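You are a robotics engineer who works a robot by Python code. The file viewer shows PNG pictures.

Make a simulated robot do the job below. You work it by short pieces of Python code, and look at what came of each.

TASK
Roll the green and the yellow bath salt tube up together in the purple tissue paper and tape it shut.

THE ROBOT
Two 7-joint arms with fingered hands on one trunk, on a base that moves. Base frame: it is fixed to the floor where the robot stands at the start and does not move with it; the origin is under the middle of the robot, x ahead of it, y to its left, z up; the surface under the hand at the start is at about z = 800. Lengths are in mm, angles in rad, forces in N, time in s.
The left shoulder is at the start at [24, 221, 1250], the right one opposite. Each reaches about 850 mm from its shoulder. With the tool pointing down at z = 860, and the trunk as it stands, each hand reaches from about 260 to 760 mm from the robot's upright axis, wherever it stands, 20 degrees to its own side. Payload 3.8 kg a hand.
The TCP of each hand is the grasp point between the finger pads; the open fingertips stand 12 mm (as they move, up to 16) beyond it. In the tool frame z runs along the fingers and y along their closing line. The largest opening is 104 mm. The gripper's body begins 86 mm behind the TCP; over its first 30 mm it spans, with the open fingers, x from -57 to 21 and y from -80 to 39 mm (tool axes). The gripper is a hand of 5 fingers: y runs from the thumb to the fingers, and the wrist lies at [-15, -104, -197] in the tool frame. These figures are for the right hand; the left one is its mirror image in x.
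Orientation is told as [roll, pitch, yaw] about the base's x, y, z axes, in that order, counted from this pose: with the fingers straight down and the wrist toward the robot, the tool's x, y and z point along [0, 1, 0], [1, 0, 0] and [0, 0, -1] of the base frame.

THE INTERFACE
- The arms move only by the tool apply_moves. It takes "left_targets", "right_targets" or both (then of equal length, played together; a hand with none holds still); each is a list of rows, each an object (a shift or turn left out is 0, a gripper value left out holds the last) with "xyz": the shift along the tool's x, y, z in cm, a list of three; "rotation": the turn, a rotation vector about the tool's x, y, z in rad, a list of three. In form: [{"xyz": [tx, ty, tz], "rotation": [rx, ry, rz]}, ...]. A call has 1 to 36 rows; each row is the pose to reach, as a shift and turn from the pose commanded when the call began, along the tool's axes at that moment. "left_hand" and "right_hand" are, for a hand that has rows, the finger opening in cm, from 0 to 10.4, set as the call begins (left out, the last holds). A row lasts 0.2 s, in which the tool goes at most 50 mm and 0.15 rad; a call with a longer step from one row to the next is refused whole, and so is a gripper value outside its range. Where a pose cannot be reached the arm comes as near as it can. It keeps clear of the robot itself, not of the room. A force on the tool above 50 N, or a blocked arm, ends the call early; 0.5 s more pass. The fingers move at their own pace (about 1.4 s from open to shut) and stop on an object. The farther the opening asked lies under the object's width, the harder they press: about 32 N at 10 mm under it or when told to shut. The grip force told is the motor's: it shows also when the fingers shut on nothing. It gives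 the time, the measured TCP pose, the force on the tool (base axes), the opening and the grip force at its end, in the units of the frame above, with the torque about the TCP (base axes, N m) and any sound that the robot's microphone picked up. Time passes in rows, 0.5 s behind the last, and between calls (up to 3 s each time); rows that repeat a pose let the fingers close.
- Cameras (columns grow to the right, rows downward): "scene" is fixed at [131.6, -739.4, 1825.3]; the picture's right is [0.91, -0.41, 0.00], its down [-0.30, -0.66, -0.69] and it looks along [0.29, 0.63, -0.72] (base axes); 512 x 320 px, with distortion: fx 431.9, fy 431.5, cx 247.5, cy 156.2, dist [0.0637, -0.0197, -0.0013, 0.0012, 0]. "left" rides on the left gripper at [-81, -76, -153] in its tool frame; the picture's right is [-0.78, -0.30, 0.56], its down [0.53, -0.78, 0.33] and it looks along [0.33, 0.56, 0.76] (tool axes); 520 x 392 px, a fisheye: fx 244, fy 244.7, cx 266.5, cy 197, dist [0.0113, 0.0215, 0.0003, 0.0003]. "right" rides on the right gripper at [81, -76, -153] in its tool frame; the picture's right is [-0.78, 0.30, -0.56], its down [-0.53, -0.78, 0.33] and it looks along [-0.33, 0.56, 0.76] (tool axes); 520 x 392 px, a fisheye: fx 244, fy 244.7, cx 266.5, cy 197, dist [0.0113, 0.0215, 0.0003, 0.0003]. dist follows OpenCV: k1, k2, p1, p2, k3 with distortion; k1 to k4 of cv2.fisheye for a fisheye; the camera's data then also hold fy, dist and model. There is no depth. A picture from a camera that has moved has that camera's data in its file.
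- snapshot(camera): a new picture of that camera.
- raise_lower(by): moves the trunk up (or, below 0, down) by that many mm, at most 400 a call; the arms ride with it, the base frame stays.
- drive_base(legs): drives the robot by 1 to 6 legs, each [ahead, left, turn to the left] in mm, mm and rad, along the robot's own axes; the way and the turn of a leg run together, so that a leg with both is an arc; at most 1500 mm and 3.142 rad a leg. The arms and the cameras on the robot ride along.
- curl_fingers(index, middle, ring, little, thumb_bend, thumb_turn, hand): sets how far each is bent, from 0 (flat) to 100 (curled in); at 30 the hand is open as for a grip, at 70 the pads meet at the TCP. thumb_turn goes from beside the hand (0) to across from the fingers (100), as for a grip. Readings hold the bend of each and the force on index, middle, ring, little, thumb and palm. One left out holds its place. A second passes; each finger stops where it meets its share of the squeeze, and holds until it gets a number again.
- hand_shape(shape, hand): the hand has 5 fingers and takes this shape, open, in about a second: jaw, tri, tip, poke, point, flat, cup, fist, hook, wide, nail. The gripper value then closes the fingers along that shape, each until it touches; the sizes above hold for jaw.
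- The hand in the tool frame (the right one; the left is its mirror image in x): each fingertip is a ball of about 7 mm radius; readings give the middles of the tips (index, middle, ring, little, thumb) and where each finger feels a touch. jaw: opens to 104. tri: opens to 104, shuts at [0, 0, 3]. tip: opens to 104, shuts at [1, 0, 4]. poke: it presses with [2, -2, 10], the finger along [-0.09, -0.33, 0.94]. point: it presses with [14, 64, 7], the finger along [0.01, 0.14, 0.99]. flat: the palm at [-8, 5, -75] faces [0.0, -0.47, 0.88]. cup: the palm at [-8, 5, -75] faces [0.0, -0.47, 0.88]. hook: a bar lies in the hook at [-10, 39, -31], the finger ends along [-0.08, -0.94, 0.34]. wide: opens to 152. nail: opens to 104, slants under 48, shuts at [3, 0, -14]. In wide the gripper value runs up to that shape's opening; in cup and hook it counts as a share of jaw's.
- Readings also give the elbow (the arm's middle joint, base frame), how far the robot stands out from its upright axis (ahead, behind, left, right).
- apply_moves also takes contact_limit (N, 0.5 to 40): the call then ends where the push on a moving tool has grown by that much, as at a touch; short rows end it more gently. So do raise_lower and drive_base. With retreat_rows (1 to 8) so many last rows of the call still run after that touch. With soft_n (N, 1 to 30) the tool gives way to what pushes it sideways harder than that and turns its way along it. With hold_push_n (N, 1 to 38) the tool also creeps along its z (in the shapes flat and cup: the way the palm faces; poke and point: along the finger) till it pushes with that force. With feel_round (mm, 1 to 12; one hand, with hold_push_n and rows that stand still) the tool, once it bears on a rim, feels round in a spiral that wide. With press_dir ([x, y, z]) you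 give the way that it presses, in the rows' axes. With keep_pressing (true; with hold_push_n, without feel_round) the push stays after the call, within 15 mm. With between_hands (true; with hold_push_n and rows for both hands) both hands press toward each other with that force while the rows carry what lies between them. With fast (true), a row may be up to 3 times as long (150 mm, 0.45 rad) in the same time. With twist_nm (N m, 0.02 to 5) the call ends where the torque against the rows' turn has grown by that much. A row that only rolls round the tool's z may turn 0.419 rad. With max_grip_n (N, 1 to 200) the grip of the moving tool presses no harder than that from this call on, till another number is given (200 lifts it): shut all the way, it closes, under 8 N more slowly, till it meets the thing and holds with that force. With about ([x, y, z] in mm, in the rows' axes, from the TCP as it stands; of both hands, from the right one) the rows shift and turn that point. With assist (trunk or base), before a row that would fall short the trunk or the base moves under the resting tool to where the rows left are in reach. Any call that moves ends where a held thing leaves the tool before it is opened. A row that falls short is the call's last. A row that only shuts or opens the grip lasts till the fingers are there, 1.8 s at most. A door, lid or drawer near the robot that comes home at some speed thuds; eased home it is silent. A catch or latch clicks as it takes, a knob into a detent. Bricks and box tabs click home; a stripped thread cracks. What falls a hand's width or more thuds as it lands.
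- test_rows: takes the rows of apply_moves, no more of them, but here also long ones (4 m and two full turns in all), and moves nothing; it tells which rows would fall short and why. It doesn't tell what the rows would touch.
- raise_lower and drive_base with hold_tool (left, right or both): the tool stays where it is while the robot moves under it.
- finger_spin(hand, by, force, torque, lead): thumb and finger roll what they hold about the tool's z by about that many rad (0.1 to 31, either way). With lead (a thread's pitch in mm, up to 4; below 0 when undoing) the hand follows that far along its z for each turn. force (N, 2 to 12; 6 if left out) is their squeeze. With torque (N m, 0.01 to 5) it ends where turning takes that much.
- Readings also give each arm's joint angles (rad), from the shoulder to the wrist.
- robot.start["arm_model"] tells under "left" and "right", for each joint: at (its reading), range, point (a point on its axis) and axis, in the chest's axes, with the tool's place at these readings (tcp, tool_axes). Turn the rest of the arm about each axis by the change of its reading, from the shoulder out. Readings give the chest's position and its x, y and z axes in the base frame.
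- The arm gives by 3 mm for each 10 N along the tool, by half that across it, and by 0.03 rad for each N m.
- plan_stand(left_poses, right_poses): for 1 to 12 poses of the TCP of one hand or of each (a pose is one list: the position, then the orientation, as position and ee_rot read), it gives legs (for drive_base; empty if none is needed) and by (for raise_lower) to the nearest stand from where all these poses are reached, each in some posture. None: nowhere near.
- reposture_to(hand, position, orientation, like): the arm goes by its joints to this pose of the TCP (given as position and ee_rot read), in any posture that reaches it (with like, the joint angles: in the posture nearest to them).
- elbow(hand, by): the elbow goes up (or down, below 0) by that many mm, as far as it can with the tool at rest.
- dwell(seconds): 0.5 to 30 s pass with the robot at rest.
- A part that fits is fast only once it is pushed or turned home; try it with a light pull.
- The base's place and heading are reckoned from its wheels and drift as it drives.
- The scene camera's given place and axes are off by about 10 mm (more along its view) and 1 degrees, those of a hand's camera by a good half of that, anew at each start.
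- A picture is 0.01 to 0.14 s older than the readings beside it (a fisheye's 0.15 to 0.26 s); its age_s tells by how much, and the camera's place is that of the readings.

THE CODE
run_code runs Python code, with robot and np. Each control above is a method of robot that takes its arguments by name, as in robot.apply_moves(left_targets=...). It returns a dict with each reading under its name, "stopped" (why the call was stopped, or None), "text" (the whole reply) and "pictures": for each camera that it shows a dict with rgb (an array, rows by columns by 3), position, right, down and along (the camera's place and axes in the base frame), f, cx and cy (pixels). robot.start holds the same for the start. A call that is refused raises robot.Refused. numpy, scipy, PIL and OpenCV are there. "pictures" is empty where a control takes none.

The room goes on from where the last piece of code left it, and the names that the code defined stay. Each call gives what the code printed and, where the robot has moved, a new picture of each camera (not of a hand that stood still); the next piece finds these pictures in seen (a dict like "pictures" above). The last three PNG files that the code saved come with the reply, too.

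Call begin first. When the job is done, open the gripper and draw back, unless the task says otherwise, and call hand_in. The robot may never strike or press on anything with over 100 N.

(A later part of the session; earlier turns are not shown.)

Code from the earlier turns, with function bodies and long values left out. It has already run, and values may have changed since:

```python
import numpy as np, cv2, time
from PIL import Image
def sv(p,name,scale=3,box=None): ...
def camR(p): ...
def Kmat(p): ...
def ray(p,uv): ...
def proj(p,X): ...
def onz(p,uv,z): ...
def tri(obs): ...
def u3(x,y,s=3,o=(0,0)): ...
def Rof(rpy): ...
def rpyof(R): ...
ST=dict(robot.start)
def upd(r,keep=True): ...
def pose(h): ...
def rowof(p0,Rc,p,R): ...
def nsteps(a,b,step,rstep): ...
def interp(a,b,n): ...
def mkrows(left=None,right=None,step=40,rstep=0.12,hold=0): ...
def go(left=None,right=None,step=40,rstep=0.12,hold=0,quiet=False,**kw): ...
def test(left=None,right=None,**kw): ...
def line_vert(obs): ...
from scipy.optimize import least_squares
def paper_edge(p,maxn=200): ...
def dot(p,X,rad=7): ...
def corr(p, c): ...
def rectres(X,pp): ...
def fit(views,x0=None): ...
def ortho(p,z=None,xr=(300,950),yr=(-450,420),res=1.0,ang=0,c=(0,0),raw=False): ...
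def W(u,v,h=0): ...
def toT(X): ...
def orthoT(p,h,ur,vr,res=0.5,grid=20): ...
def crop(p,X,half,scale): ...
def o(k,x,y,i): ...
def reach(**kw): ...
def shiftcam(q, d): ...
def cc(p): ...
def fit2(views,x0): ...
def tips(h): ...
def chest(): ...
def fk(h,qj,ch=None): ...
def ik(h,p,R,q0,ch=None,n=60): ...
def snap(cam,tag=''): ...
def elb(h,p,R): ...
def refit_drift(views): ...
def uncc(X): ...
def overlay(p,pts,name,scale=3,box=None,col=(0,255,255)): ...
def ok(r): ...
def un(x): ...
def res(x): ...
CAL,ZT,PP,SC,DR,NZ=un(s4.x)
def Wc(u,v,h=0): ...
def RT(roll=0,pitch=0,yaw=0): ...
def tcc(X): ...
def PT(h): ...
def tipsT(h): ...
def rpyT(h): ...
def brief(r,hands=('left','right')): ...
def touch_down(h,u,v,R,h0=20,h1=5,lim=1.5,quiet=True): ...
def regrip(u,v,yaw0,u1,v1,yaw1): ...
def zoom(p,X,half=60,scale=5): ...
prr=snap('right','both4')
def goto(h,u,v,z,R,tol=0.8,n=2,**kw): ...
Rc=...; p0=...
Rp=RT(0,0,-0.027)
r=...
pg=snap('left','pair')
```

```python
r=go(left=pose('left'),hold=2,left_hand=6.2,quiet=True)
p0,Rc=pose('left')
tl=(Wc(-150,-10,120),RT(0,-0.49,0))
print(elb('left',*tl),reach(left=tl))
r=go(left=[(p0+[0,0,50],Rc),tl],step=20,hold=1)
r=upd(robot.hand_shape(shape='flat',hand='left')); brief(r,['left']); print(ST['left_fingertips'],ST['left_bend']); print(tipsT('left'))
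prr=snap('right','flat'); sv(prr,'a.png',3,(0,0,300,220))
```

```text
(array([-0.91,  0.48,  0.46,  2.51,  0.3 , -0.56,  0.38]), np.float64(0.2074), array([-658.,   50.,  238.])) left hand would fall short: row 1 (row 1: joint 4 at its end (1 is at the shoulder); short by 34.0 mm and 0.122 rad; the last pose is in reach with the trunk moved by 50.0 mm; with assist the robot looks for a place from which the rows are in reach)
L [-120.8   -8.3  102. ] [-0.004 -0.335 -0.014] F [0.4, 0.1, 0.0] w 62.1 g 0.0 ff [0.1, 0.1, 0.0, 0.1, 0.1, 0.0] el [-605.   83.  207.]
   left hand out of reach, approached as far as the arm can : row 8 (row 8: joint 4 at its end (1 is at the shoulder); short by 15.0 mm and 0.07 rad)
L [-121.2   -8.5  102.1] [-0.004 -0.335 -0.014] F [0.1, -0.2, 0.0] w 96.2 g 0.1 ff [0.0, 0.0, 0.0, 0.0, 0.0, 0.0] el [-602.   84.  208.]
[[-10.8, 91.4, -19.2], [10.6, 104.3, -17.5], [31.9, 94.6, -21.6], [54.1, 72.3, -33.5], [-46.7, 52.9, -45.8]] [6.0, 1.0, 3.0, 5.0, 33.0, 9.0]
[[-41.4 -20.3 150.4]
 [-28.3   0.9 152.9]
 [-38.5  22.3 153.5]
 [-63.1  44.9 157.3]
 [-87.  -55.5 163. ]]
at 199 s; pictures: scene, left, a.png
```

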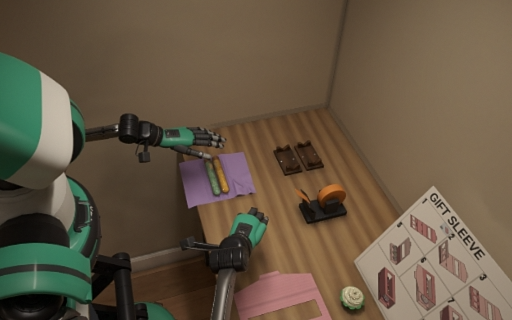

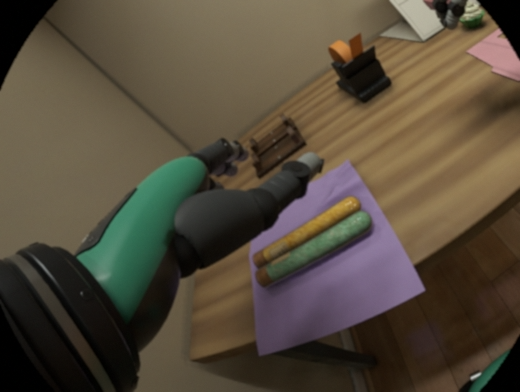

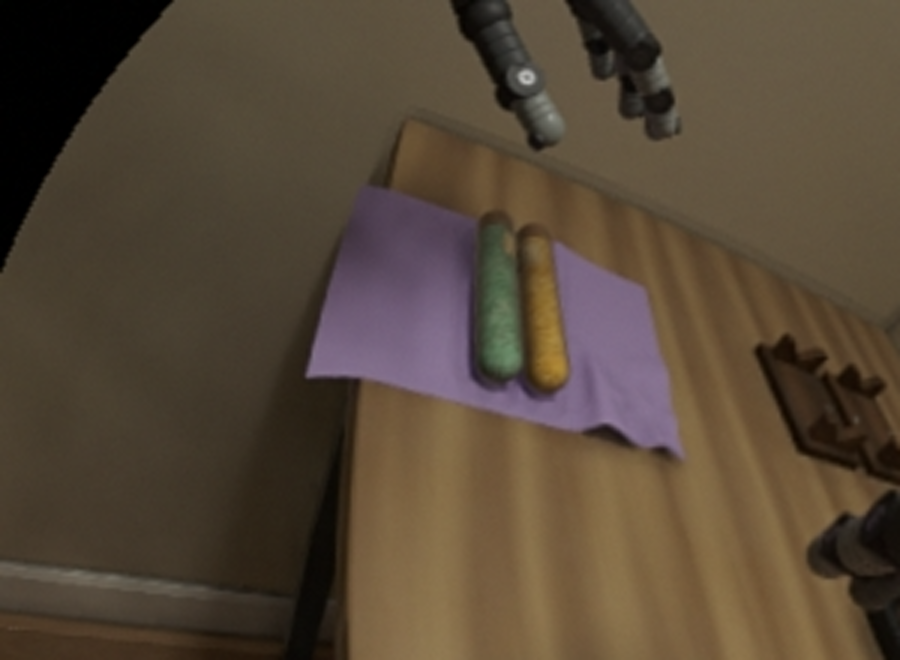

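```python
r=upd(robot.drive_base(legs=[[-150,0,0]])); 
STAND=4; DR[4]=DR[3].copy(); brief(r)
def gs(check=True,**kw):
    kk={k:kw[k] for k in('left','right') if k in kw}
    t=reach(**kk)
    if t!='ok': print('NOT MOVED:',t); return {'stopped':'reach'}
    return go(**kw)
r=gs(left=(Wc(-80,10,130),RT(0,-0.2,0)),right=(Wc(-130,-320,110),RT(0,-0.3,1.0)),hold=2)
va=snap('left','s4'); vb=snap('right','s4')
def drift_dots(views,rad=6):
    d0=DR[STAND]/[1,1,.001]
    for p in views: p['dots']=[dot(cc(p),X,rad) for X in SC]
    def res(d):
        R=[]
        for p in views:
            q=shiftcam(corr(p,CAL[p['cam']]),d*[1,1,.001])
            for i,dd in enumerate(p['dots']):
                if dd is not None: R.append(proj(q,SC[i])[0]-dd)
        R.append((d-d0)*[.05,.05,.15]); return np.concatenate(R)
    s=least_squares(res,d0,loss='soft_l1',f_scale=0.5); print('drift',s.x,'res',s.fun.round(1)); return s.x*[1,1,.001]
DR[4]=drift_dots([va,vb],4)
Image.fromarray(np.hstack([orthoT(va,12,(-180,300),(-130,130),0.7),orthoT(vb,12,(-180,300),(-130,130),0.7)])).save('a.png')
```

```text
L [-268.7   -8.8  101.5] [-0.004 -0.333 -0.016] F [0.0, 0.7, 0.0] w 0.0 g 0.1 ff [0.1, 0.0, 0.0, 0.0, 0.0, 0.1] el [-751.   80.  207.]
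R [-208.8 -321.   110.7] [ 0.    -0.302  0.997] F [0.9, -0.8, 0.5] w 103.7 g 0.1 ff [0.0, 0.0, 0.0, 0.1, 0.0, 0.0] el [-429. -753.  313.]
L [-82.6   9.5 130.4] [ 0.003 -0.199 -0.002] F [0.89, -0.08, -0.1] w 0.0 g 0.1 ff [0.0, 0.1, 0.1, 0.0, 0.0, 0.0] el [-524.  105.  200.]
R [-132.7 -319.   109.7] [ 0.    -0.302  0.998] F [0.24, 0.19, -0.25] w 103.7 g 0.0 ff [0.0, 0.0, 0.0, 0.0, 0.0, 0.0] el [-386. -720.  347.]
drift [-3.303  2.018 -0.928] res [-0.2 -0.1  0.1  0.5  0.1  0.1  0.1  0.7  0.1 -0.   0. ]
at 203 s; pictures: scene, right, left, a.png
```

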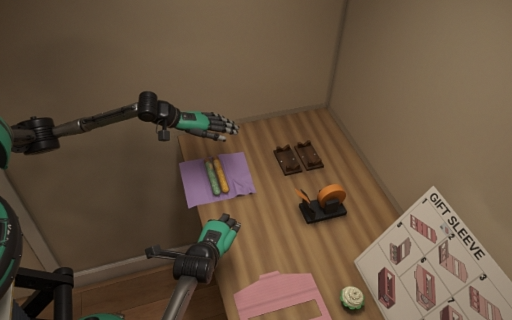

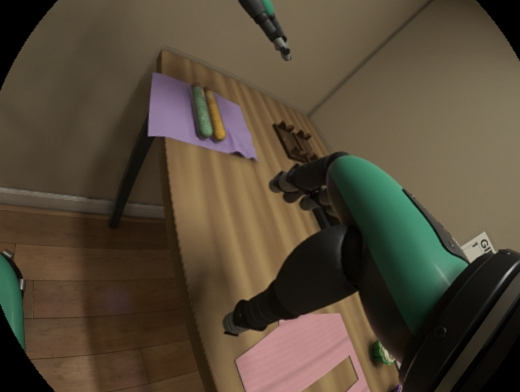

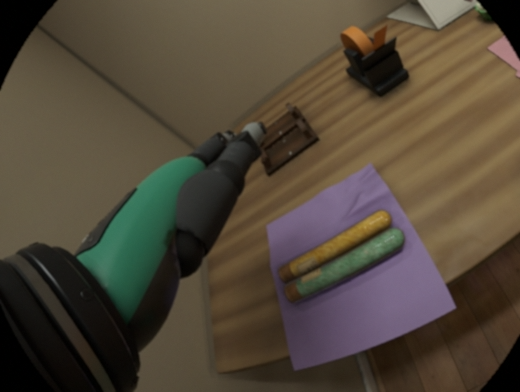

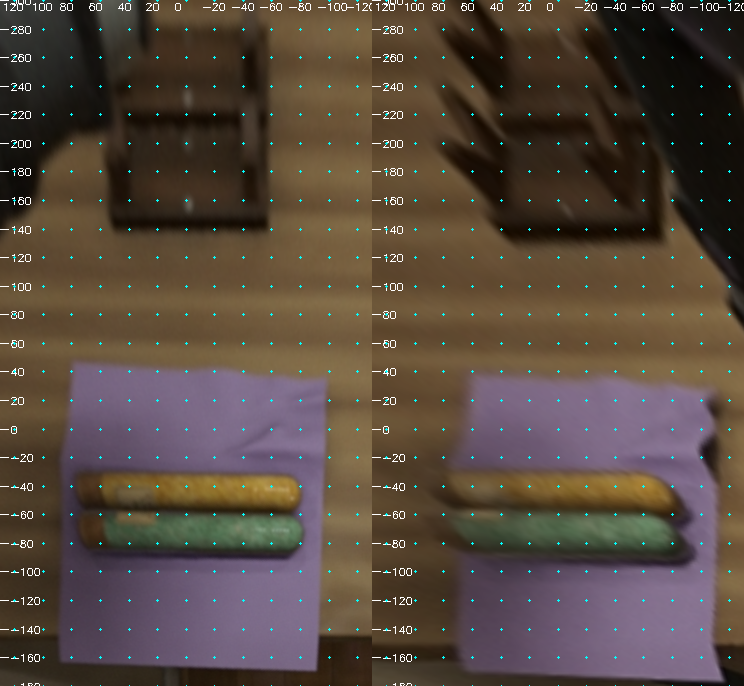

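```python
r=upd(robot.curl_fingers(hand='left',index=2,middle=1,ring=2,little=4,thumb_bend=25,thumb_turn=5)); print(ST['left_fingertips'],ST['left_bend'])
M=np.array(ST['left_fingertips'][1])
def at(pt,u,v,h,R): return (Wc(u,v,h)-R@np.array(pt,float),R)
Rf=RT(0,-0.55,-0.02)
TR=(Wc(-50,-235,85),RT(0,-0.4,1.05))
r=gs(right=TR,hold=1)
wp=[at(M,-200,-3,100,Rf),at(M,-195,-3,-32,Rf),at(M,-160,-3,-32,Rf)]
print(elb('left',*wp[1]))
r=gs(left=wp[:2],step=25,hold=1)
if ok(r): r=gs(left=wp[2],step=5,hold=1,contact_limit=3); print(tipsT('left'))
prr=snap('right','sp0'); pl=snap('left','sp0'); sv(prr,'a.png',3,(0,0,330,260))
```

```text
[[-12.6, 97.1, -24.8], [11.4, 104.6, -17.0], [32.5, 95.2, -22.2], [53.2, 73.4, -32.9], [-49.7, 51.2, -47.1]] [0.0, 2.0, 2.0, 4.0, 70.0, 0.0]
R [ -49.7 -234.9   86.3] [ 0.005 -0.396  1.054] F [0.3, -0.8, -0.3] w 103.8 g 0.1 ff [0.1, 0.0, 0.1, 0.1, 0.0, 0.0] el [-318. -575.  415.]
(array([-0.57,  0.32,  0.07,  1.82, -0.09,  0.03,  0.4 ]), np.float64(0.0), array([-755.,   -3.,  165.]))
L [-272.8  -16.1  -99.6] [-0.004 -0.549 -0.016] F [0.3, 0.8, -0.2] w 149.1 g 0.0 ff [0.1, 0.0, 0.1, 0.1, 0.0, 0.0] el [-756.   -3.  165.]
L [-241.5  -12.9 -102.7] [-0.004 -0.548 -0.016] F [-0.2, 0.2, -1.2] w 151.8 g 0.1 ff [0.0, 0.0, 0.0, 0.1, 0.0, 0.1] el [-735.    4.  153.]
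[[-172.   -25.7  -29.1]
 [-162.6   -3.4  -35.9]
 [-171.3   18.6  -34.2]
 [-194.7   40.6  -35.5]
 [-308.2 -118.3  -53.3]]
at 212 s; pictures: scene, right, left, a.png
```

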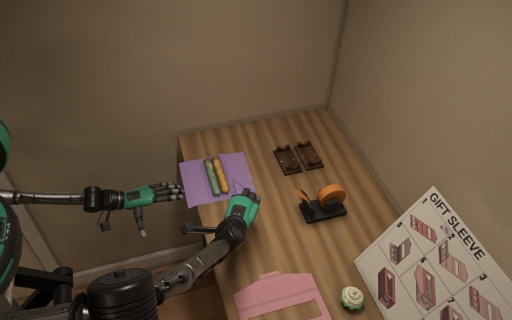

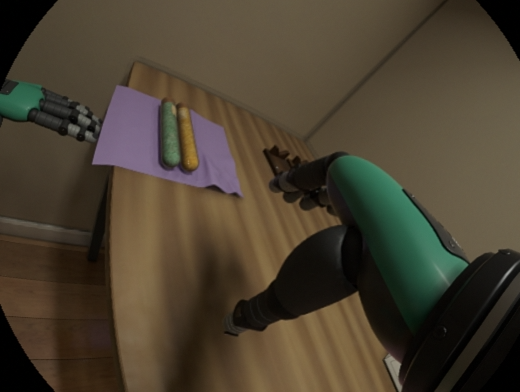

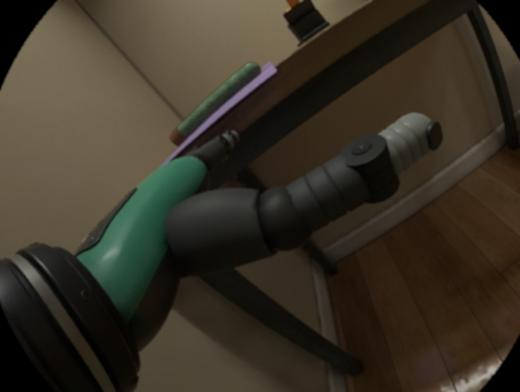

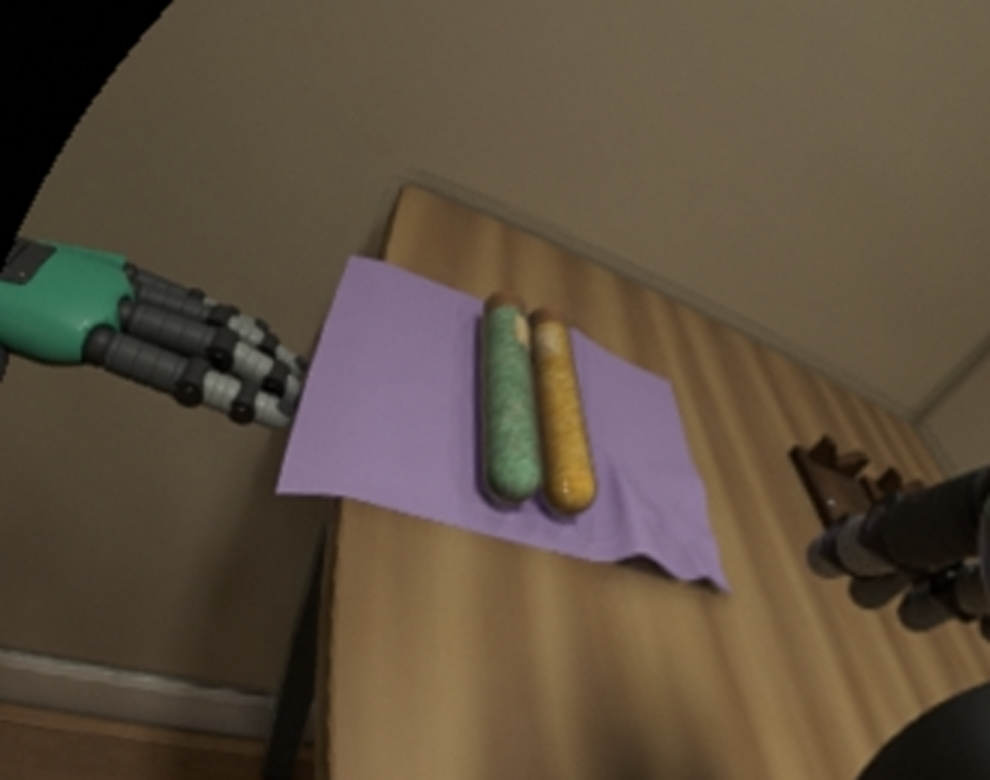

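```python
print(ST['left_bend'],ST['left_fingertips'])
r=upd(robot.hand_shape(shape='flat',hand='left')); r=upd(robot.dwell(seconds=1.5)); print(ST['left_bend'],ST['left_fingertips']); print(tipsT('left'))
pl=snap('left','sp0'); sv(pl,'a.png',4,(130,20,330,200))
```

```text
[0.0, 3.0, 2.0, 1.0, 35.0, 10.0] [[-11.9, 97.8, -26.4], [10.6, 102.0, -16.0], [32.5, 95.2, -22.2], [54.0, 74.2, -33.6], [-106.8, -29.8, -75.6]]
[0.0, 0.0, 0.0, 2.0, 70.0, 0.0] [[-12.1, 96.5, -24.4], [11.2, 105.7, -18.4], [33.0, 96.8, -23.8], [53.7, 73.0, -32.7], [-39.9, 56.5, -47.0]]
[[-172.1  -25.8  -31.4]
 [-160.7   -2.7  -31.8]
 [-170.7   19.2  -31.9]
 [-195.3   40.4  -36.8]
 [-218.5  -52.8  -32.9]]
at 214 s; pictures: scene, left, a.png
```

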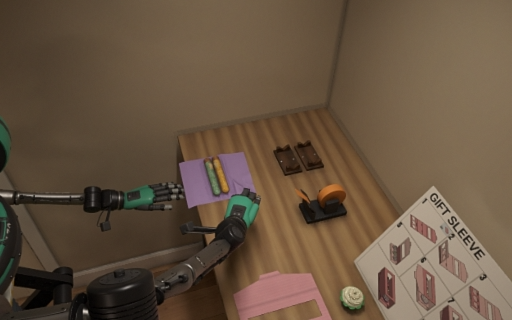

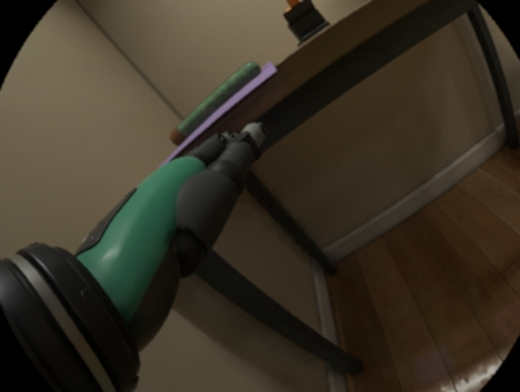

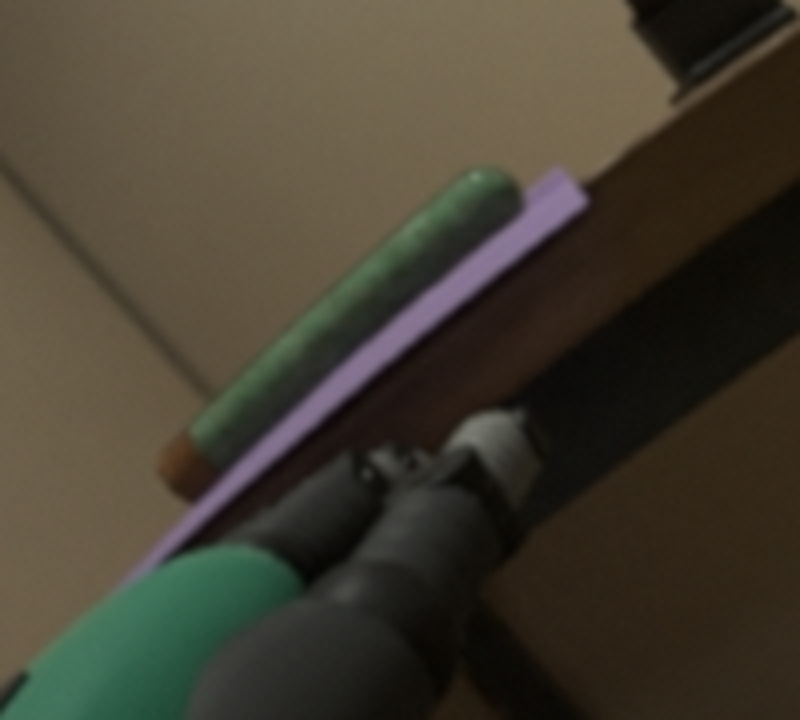

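```python
M=np.array([11.2,105.7,-18.4])
def ptT(h,pt):
    p,R=pose(h); return tcc(p+R@np.array(pt,float)).round(1)
r=go(left=at(M,-160,-3,-22,Rf),step=5,hold=1,quiet=True)
r=go(left=at(M,-148,-3,-22,Rf),step=1.2,contact_limit=2); m=ptT('left',M); print(m)
ue=m[0]-3
r=go(left=[at(M,ue,-3,-22,Rf),at(M,ue,-3,17,Rf),at(M,-140,-3,20,Rf)],step=4,hold=1,contact_limit=3); print(ptT('left',M))
prr=snap('right','sp1'); pl=snap('left','sp1')
def two(a,b,name='a.png'):
    h=max(a.shape[0],b.shape[0]); f=lambda x:np.pad(x,((0,h-x.shape[0]),(0,0),(0,0)))
    Image.fromarray(np.hstack([f(a),f(b)])).save(name)
two(zoom(prr,W(-90,-20,10),80,4),zoom(pl,W(-110,-30,10),80,4))
```

```text
L [-228.3  -13.3  -91.9] [ 0.006 -0.551 -0.019] F [0.6, 0.1, -0.3] w 0.0 g 0.0 ff [0.1, 0.1, 0.1, 0.1, 0.0, 0.0] el [-725.    6.  150.]
[-147.8   -3.7  -20.8]
L [-221.2  -13.5  -52. ] [-0.004 -0.547 -0.015] F [0.3, -0.2, 0.6] w 0.0 g 0.0 ff [0.1, 0.1, 0.0, 0.1, 0.0, 0.0] el [-728.   18.  156.]
[-140.3   -3.4   18.7]
at 221 s; pictures: scene, left, a.png
```

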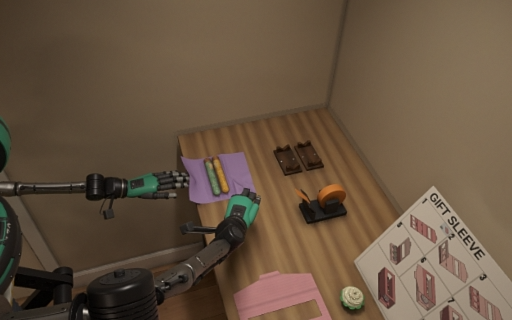

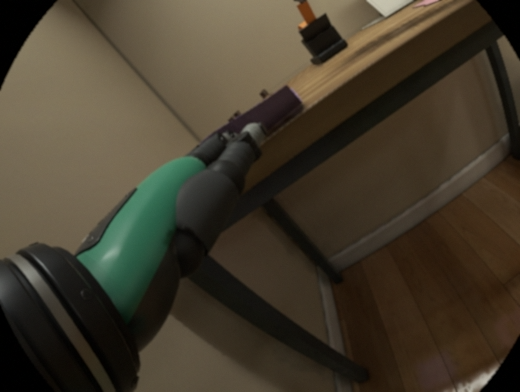

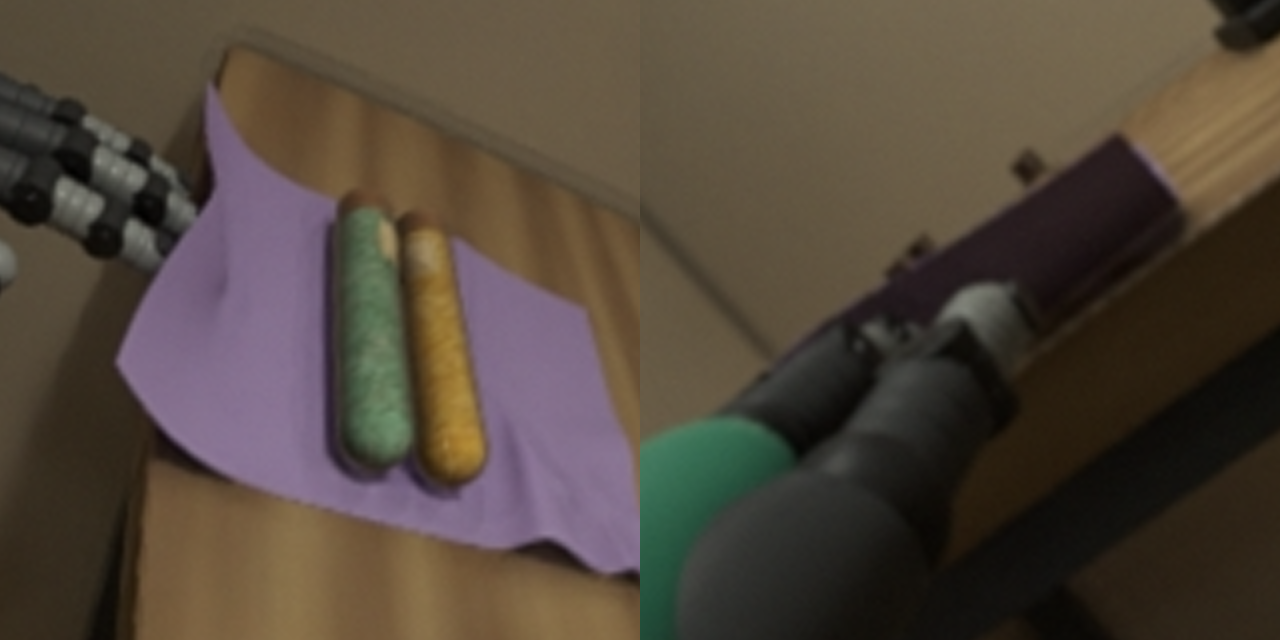

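```python
r=go(left=[at(M,-118,-3,25,Rf),at(M,-100,-3,33,Rf)],step=4,hold=1,contact_limit=3); print(ptT('left',M))
a=snap('right','sp2')
r=go(left=[at(M,-85,-3,39,Rf),at(M,-72,-3,40,Rf)],step=4,hold=1,contact_limit=3); print(ptT('left',M))
b=snap('right','sp3')
two(zoom(a,W(-80,-20,10),80,4),zoom(b,W(-80,-20,10),80,4))
```

```text
L [-181.   -12.9  -37.3] [-0.007 -0.556 -0.021] F [0.9, -0.3, -0.5] w 0.0 g 0.1 ff [0.1, 0.0, 0.0, 0.1, 0.0, 0.0] el [-692.   36.  152.]
[-100.6   -3.2   34.1]
L [-153.6  -10.7  -30.7] [ 0.006 -0.551 -0.028] F [0.1, -0.3, 0.1] w 0.0 g 0.0 ff [0.0, 0.0, 0.0, 0.0, 0.0, 0.0] el [-666.   34.  145.]
[-73.   -1.8  40.4]
at 226 s; pictures: scene, left, a.png
```

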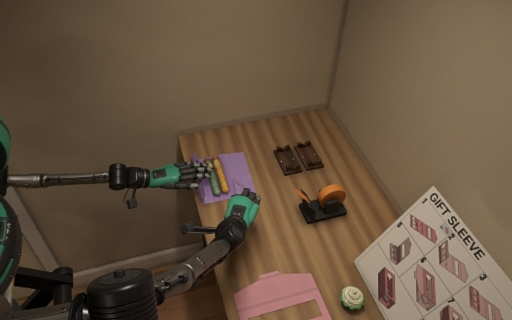

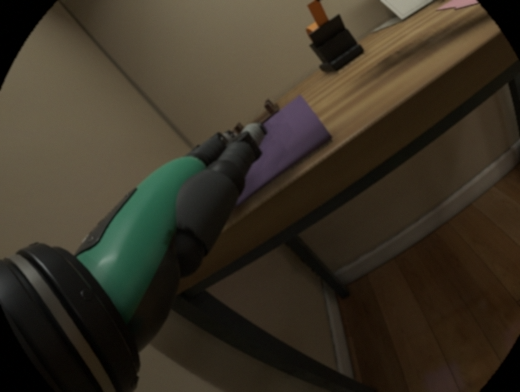

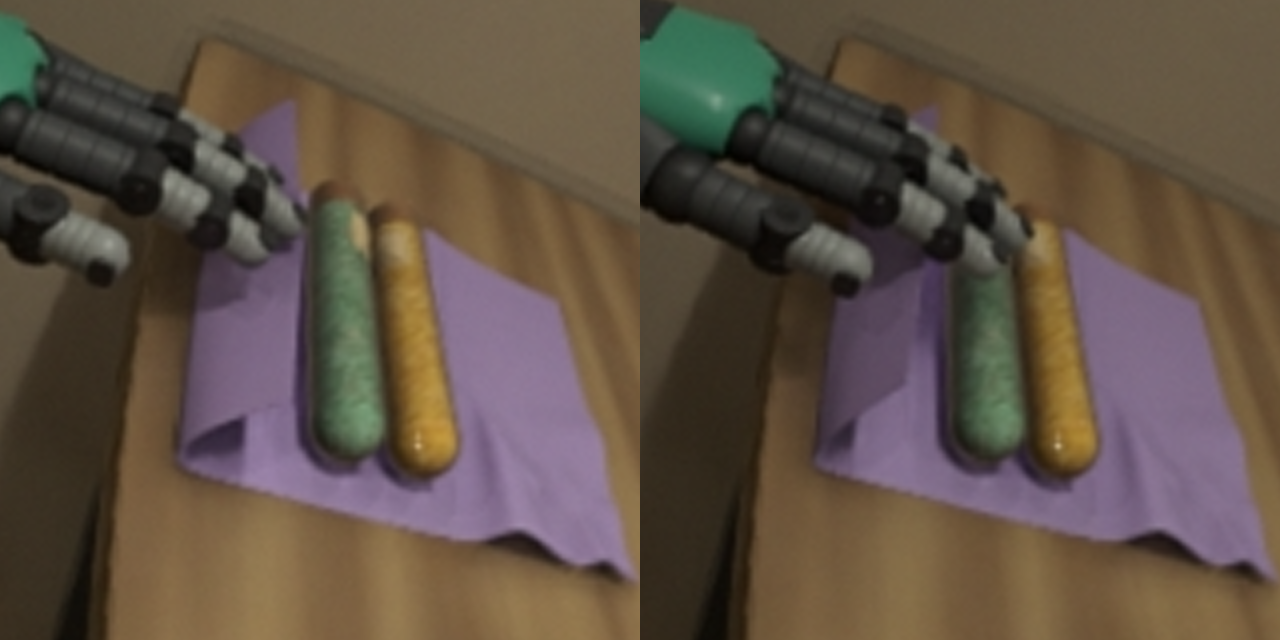

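```python
r=go(left=[at(M,-75,-3,70,Rf),at(M,-165,-3,70,Rf),at(M,-165,20,25,Rf)],step=15,hold=2); print(ptT('left',M))
a=snap('right','sp4'); b=snap('left','sp4')
ia,oa=crop(a,W(-90,-20,10),64,5); ib,ob=crop(b,W(-100,-60,10),64,5); two(ia,ib); print(oa,ob)
```

```text
L [-244.5   11.6  -46.6] [-0.002 -0.549 -0.015] F [0.29, -0.21, -0.45] w 0.0 g 0.1 ff [0.1, 0.0, 0.0, 0.0, 0.1, 0.1] el [-749.   34.  177.]
[-163.7   21.6   24.3]
(93, 66) (224, 37)
at 229 s; pictures: scene, left, a.png
```

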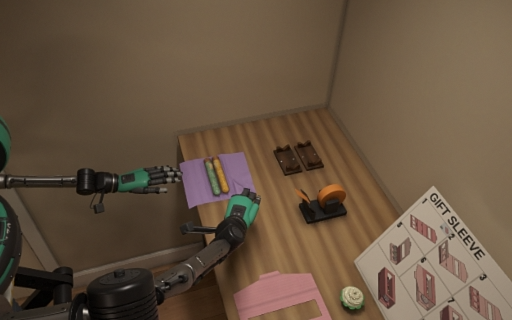

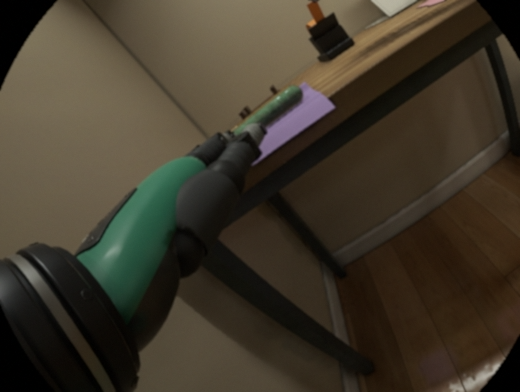

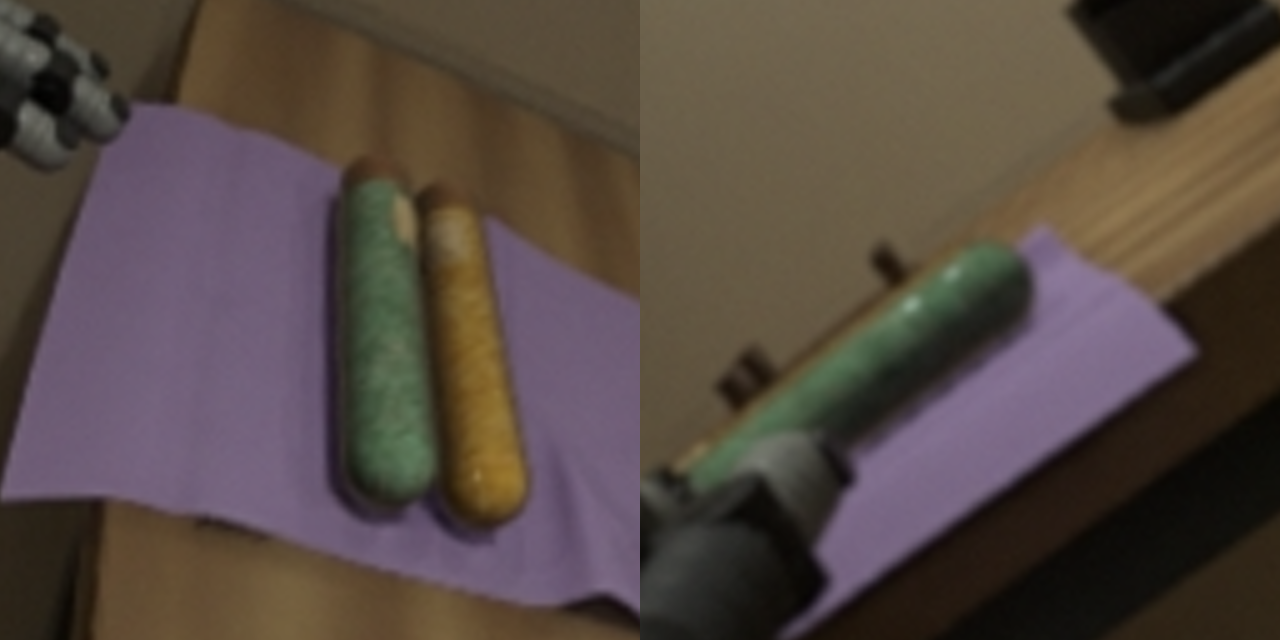

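```python
r=gs(left=(Wc(-230,0,40),RT(0,-1.2,-0.02)),step=25,hold=1)
r=upd(robot.hand_shape(shape='tip',hand='left')); r=upd(robot.dwell(seconds=1.0)); print(ST['left_bend'],ST['left_fingertips'])
r=go(left=pose('left'),hold=6,left_hand=0,max_grip_n=3); print(ST['left_bend'],ST['left_fingertips'])
a=snap('right','tipshape')
r=go(left=pose('left'),hold=4,left_hand=3.0); print(ST['left_bend'],ST['left_fingertips']); print(tipsT('left'))
b=snap('right','tipshape')
two(zoom(a,W(-200,0,20),64,5),zoom(b,W(-200,0,20),64,5))
```

```text
L [-232.9   -1.2   43. ] [ 0.012 -1.202 -0.03 ] F [0.6, 0.3, -0.6] w 0.0 g 0.0 ff [0.1, 0.0, 0.0, 0.0, 0.0, 0.0] el [-748.  -30.  148.]
[31.0, 93.0, 95.0, 96.0, 30.0, 97.0] [[0.4, 57.3, 3.1], [8.8, -3.7, -47.1], [24.6, -7.8, -55.4], [35.6, -8.9, -62.2], [-0.1, -59.2, 2.4]]
L [-232.8   -1.2   42.7] [ 0.01  -1.201 -0.028] F [-0.04, -0.02, 0.04] w 0.2 g 3.4 ff [0.0, 0.0, 0.0, 0.0, 0.1, 0.1] el [-748.  -30.  148.]
[70.0, 97.0, 98.0, 99.0, 70.0, 100.0] [[-1.6, 2.8, 4.3], [9.1, -3.9, -53.1], [25.0, -5.3, -60.3], [35.5, -7.2, -66.7], [0.5, -8.0, 2.9]]
L [-232.8   -1.2   42.7] [ 0.01  -1.201 -0.028] F [-0.05, -0.09, 0.1] w 27.8 g 0.0 ff [0.0, 0.1, 0.0, 0.0, 0.0, 0.0] el [-748.  -30.  148.]
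[58.0, 93.0, 95.0, 96.0, 59.0, 100.0] [[0.2, 20.8, 4.5], [9.3, -3.8, -46.7], [25.1, -7.9, -56.4], [36.1, -7.8, -61.5], [0.3, -22.8, 3.1]]
[[-221.1   -1.3   60.5]
 [-277.6    8.9   56.1]
 [-287.8   24.9   55.9]
 [-292.3   36.    57.8]
 [-238.2   -0.7   20.4]]
at 240 s; pictures: scene, left, a.png
```

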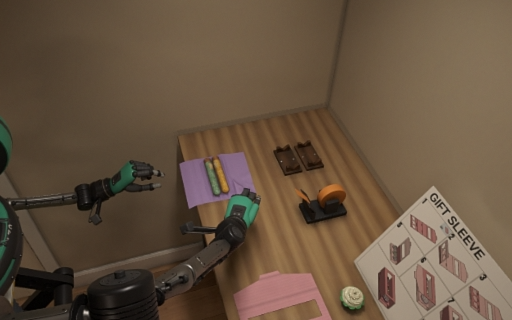

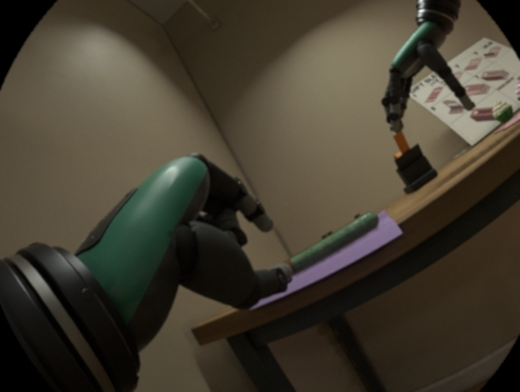

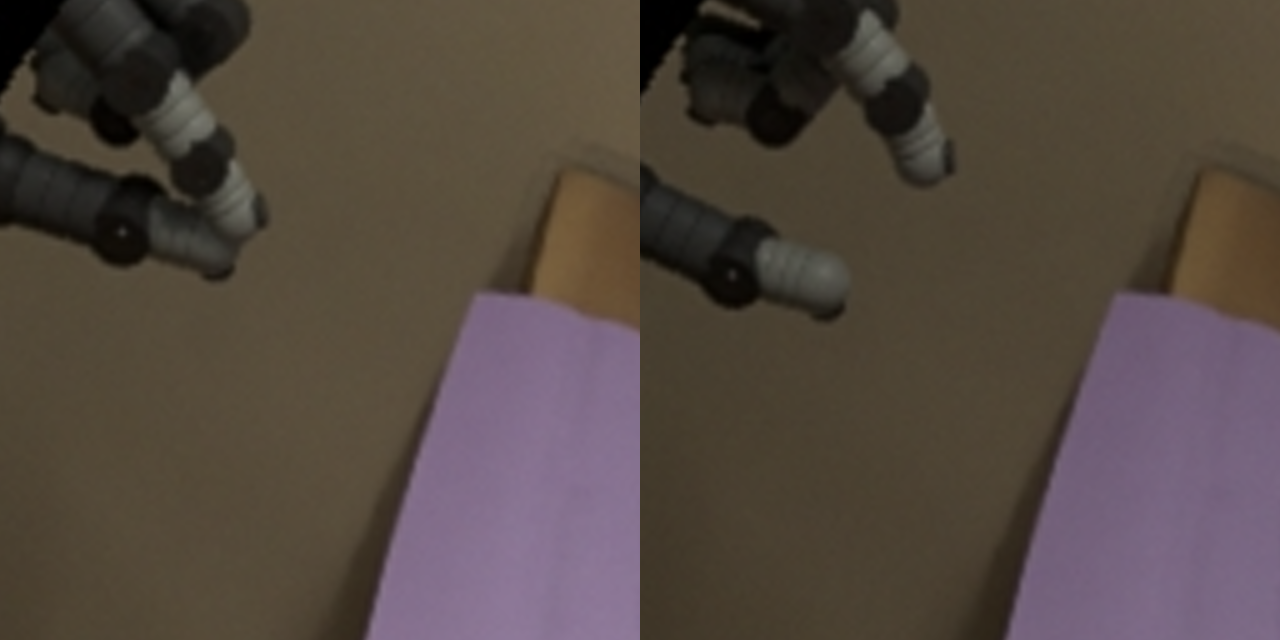

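```python
Rn=RT(0,-1.2,-0.02)
r=gs(left=[(Wc(-200,-3,-2),Rn)],step=15,hold=1,left_hand=3.4)
r=gs(left=[(Wc(-150,-3,-2),Rn)],step=5,hold=1,contact_limit=3); print(tipsT('left')[[0,4]])
a=snap('right','pin0')
r=go(left=[(Wc(-152,-3,16),Rn)],step=3,hold=1,quiet=True)
r=go(left=[(Wc(-155,-3,14),Rn)],step=3,hold=2,left_hand=1.2,quiet=True)
r=go(left=pose('left'),hold=4,left_hand=0,max_grip_n=3); print(tipsT('left')[[0,4]])
b=snap('right','pin1')
two(zoom(a,W(-120,-10,10),64,5),zoom(b,W(-120,-10,10),64,5))
```

```text
L [-198.3   -4.1   -4.1] [-0.016 -1.2   -0.015] F [0.0, 0.2, 0.4] w 32.4 g 0.1 ff [0.1, 0.1, 0.1, 0.1, 0.0, 0.0] el [-707.  -31.  125.]
L [-151.1   -2.3   -2.1] [ 0.016 -1.193 -0.035] F [0.0, 0.0, -0.6] w 32.4 g 0.2 ff [0.0, 0.0, 0.0, 0.1, 0.0, 0.1] el [-666.  -32.  118.]
[[-138.5   -3.    18.7]
 [-157.9   -2.   -26.4]]
L [-155.7   -2.2   13.3] [-0.018 -1.2   -0.012] F [-0.24, -0.03, 0.05] w 0.0 g 2.5 ff [0.0, 0.0, 0.0, 0.0, 0.0, 0.0] el [-676.  -31.  121.]
[[-149.7   -3.8   16.5]
 [-154.8   -2.     4.5]]
at 249 s; pictures: scene, left, a.png
```

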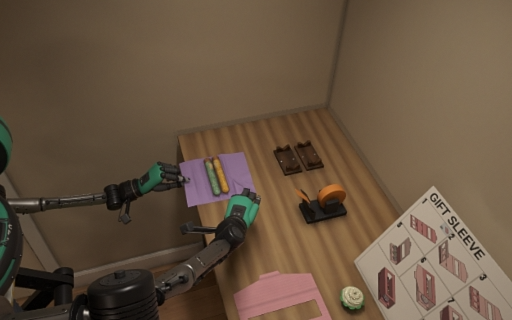

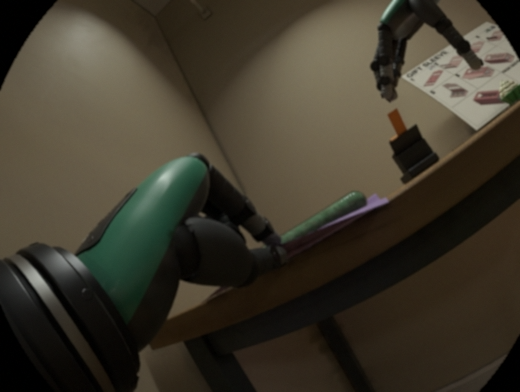

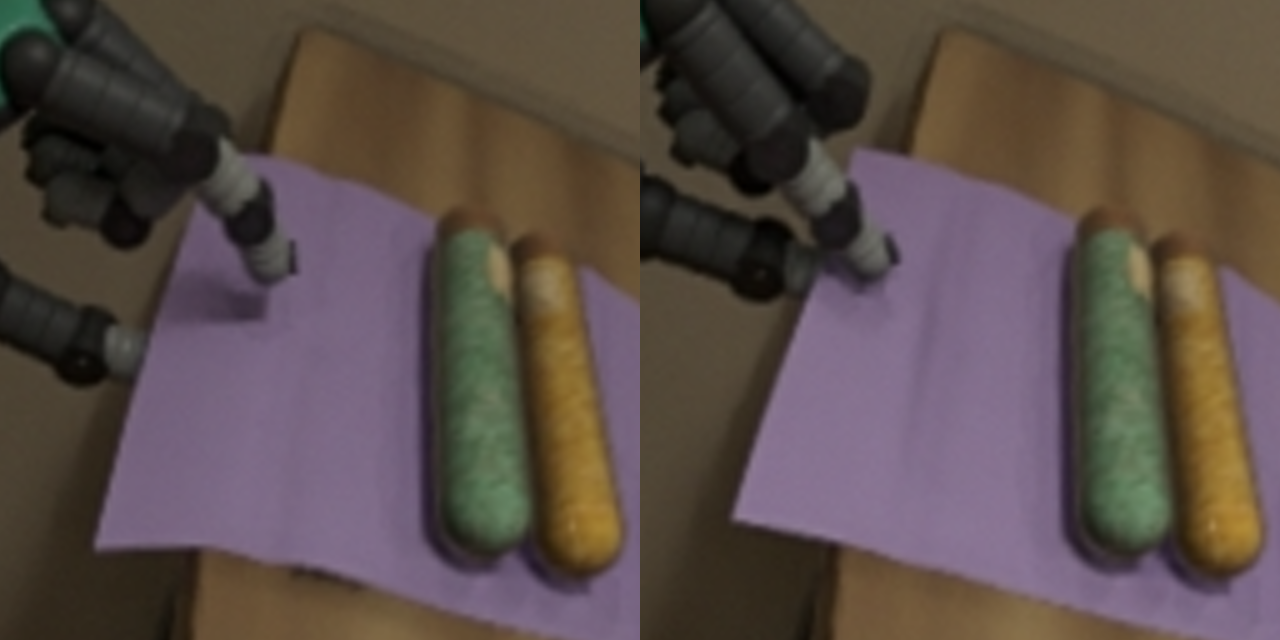

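```python
Q=np.array([-0.5,-2.6,3.6])
def pw(u,h,th,v=-3): return at(Q,u,v,h,RT(0,np.radians(th-90),-0.022))
path=[pw(-147,18,50),pw(-138,29.5,75),pw(-125,41,100),pw(-110,49,115),pw(-72,60,118),pw(-52,56,120)]
print(reach(left=path))
r=gs(left=path[:3],step=5,rstep=0.06,hold=1); print(ptT('left',Q))
a=snap('right','c1')
if ok(r): r=gs(left=path[3:5],step=5,rstep=0.06,hold=1); print(ptT('left',Q))
b=snap('right','c2')
two(zoom(a,W(-90,-10,20),64,5),zoom(b,W(-90,-10,20),64,5))
```

```text
ok
L [-121.6   -3.7   44.3] [-0.002  0.172 -0.017] F [-0.3, -0.5, -0.2] w 0.0 g 2.9 ff [0.1, 0.1, 0.1, 0.0, 0.0, 0.0] el [-505.   90.  195.]
[-124.8   -4.1   41.2]
L [-67.2  -1.5  61.2] [ 0.005  0.488 -0.024] F [0.5, -0.2, 0.4] w 0.0 g 3.0 ff [0.0, 0.0, 0.1, 0.0, 0.0, 0.1] el [-393.   32.  243.]
[-71.2  -1.9  59.3]
at 259 s; pictures: scene, left, a.png
```

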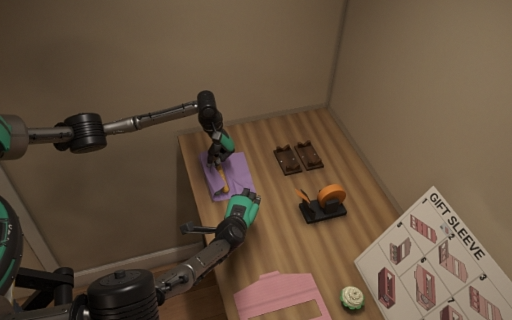

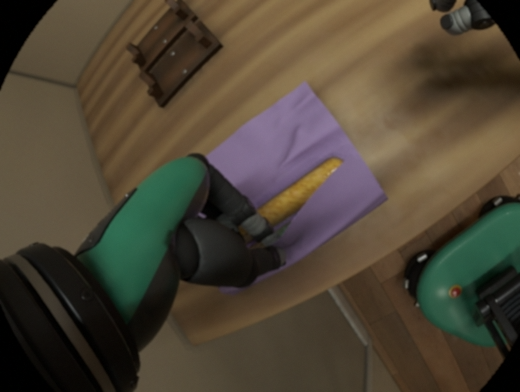

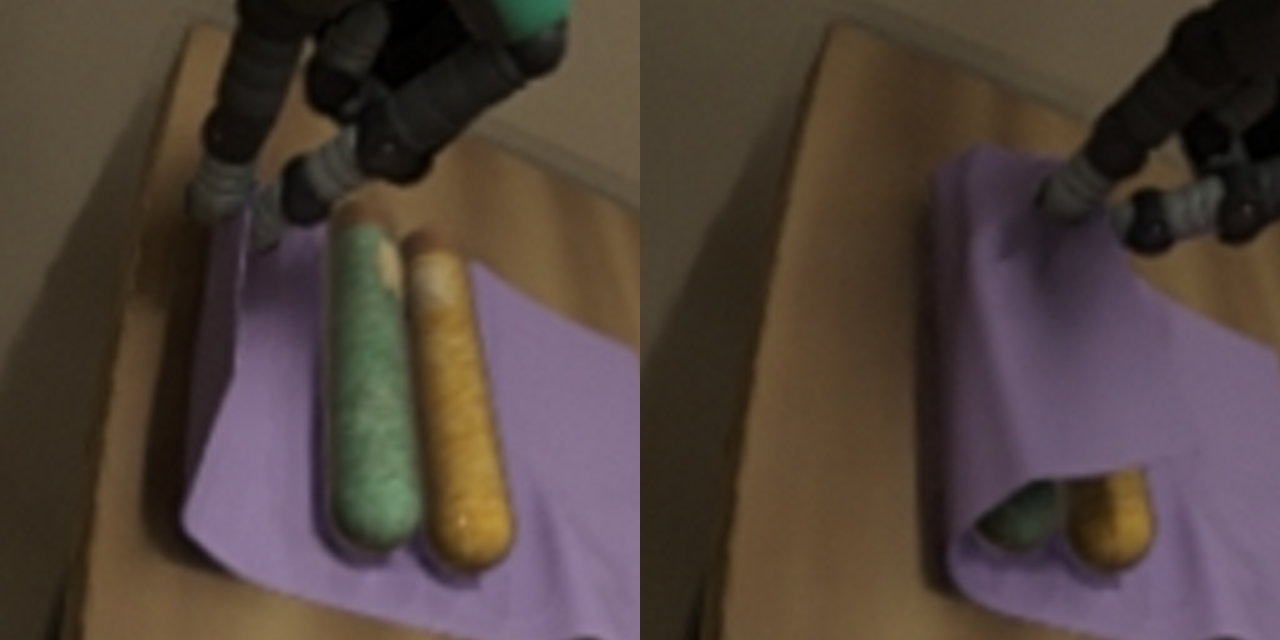

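```python
r=gs(left=[pw(-58,56,120),pw(-46,50,120)],step=4,hold=1); print(ptT('left',Q))
a=snap('right','c3')
if ok(r):
    r=go(left=pose('left'),hold=2,left_hand=1.4,quiet=True)
    r=gs(left=[pw(-18,52,112),pw(-10,90,100)],step=4,hold=2); print(ptT('left',Q))
b=snap('right','c4')
two(zoom(a,W(-60,-30,20),64,5),zoom(b,W(-60,-30,20),64,5))
```

```text
L [-41.5  -3.7  53.8] [ 0.     0.524 -0.025] F [0.2, 0.2, -0.1] w 0.0 g 3.6 ff [0.1, 0.0, 0.1, 0.1, 0.0, 0.0] el [-362.    4.  274.]
[-45.6  -4.1  52. ]
L [-7.4 -0.3 92.2] [-0.006  0.178 -0.025] F [-0.22, -0.3, 0.01] w 13.8 g 0.1 ff [0.0, 0.1, 0.0, 0.0, 0.0, 0.0] el [-397.   37.  243.]
[-10.6  -0.8  89.2]
at 266 s; pictures: scene, left, a.png
```

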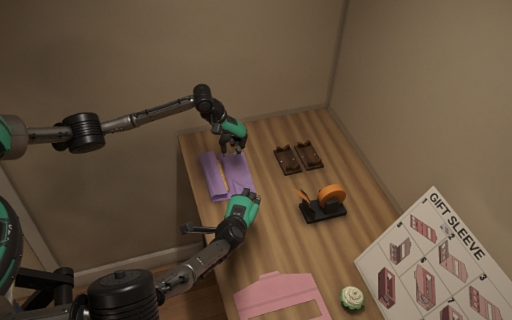

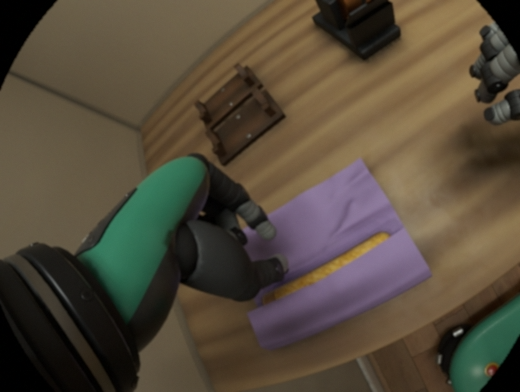

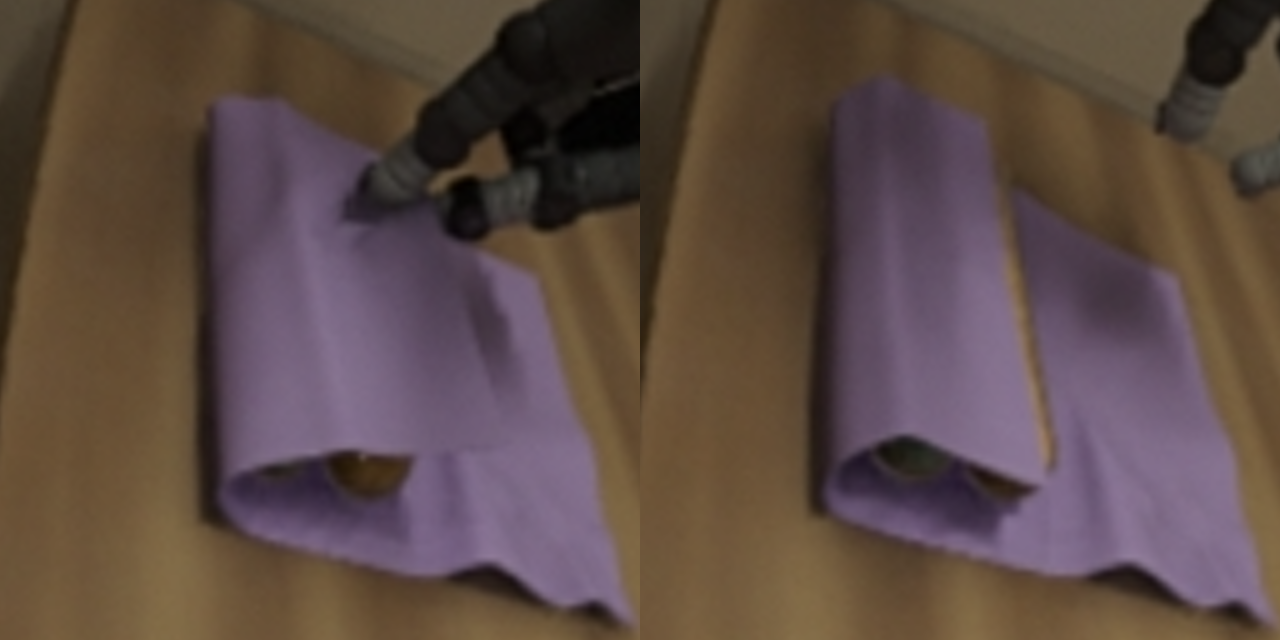

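```python
r=gs(left=(Wc(-110,20,110),RT(0,0,0)),right=(Wc(-160,-260,90),RT(0,-0.4,1.05)),hold=1,right_hand=1.0)
if ok(r):
    r=upd(robot.drive_base(legs=[[125,0,0]])); STAND=5; DR[5]=DR[4].copy(); brief(r); print(toT([*ST['robot x, y, heading'][:2],0]))
    va=snap('left','s5'); vb=snap('right','s5'); DR[5]=drift_dots([va,vb],5)
    for yaw in (1.0,1.15,1.3):
        tr=(Wc(25,-175,35),RT(0,-0.9,yaw)); print(yaw,elb('right',*tr),reach(right=tr))
    Image.fromarray(np.hstack([orthoT(va,24,(-150,70),(-120,120),0.4),orthoT(va,0,(-150,70),(-120,120),0.4)])).save('a.png')
```

```text
L [-107.8   18.5  111.3] [ 0.003 -0.001  0.004] F [0.3, 0.1, 0.2] w 13.8 g 0.0 ff [0.1, 0.0, 0.0, 0.0, 0.0, 0.0] el [-515.  109.  211.]
R [-159.9 -260.    89.9] [ 0.    -0.399  1.049] F [-0.6, 0.5, 1.1] w 20.8 g 2.9 ff [0.1, 0.0, 0.1, 0.0, 0.1, 0.0] el [-368. -694.  349.]
L [ 18.   19.5 110.2] [0.002 0.003 0.003] F [0.3, -0.1, -0.5] w 13.8 g 0.0 ff [0.0, 0.1, 0.1, 0.0, 0.0, 0.0] el [-395.  112.  211.]
R [ -35.2 -258.2   88. ] [ 0.001 -0.397  1.052] F [1.1, 0.1, 0.9] w 8.8 g 0.0 ff [0.1, 0.0, 0.0, 0.1, 0.0, 0.0] el [-247. -696.  348.]
[-517.648 -318.765 -801.554]
drift [-9.778  3.054 -0.932] res [-0.2 -0.3 -0.  -0.   0.2  0.1 -0.1  0.3  6.8 -2.9 -0.3  0.3 -0.4  0.7 -1.7  3.6 -0.3  0.1 -0. ]
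1.0 (array([ 0.79,  0.29, -1.23,  1.2 , -2.86, -0.28, -2.66]), np.float64(0.0001), array([-287., -594.,  183.])) ok
1.15 (array([ 1.  ,  0.29, -1.52,  1.06, -2.72, -0.48, -2.56]), np.float64(0.0001), array([-250., -591.,  222.])) ok
1.3 (array([ 1.17,  0.2 , -1.81,  0.87, -2.6 , -0.72, -2.45]), np.float64(0.0), array([-224., -566.,  254.])) ok
at 270 s; pictures: scene, right, left, a.png
```

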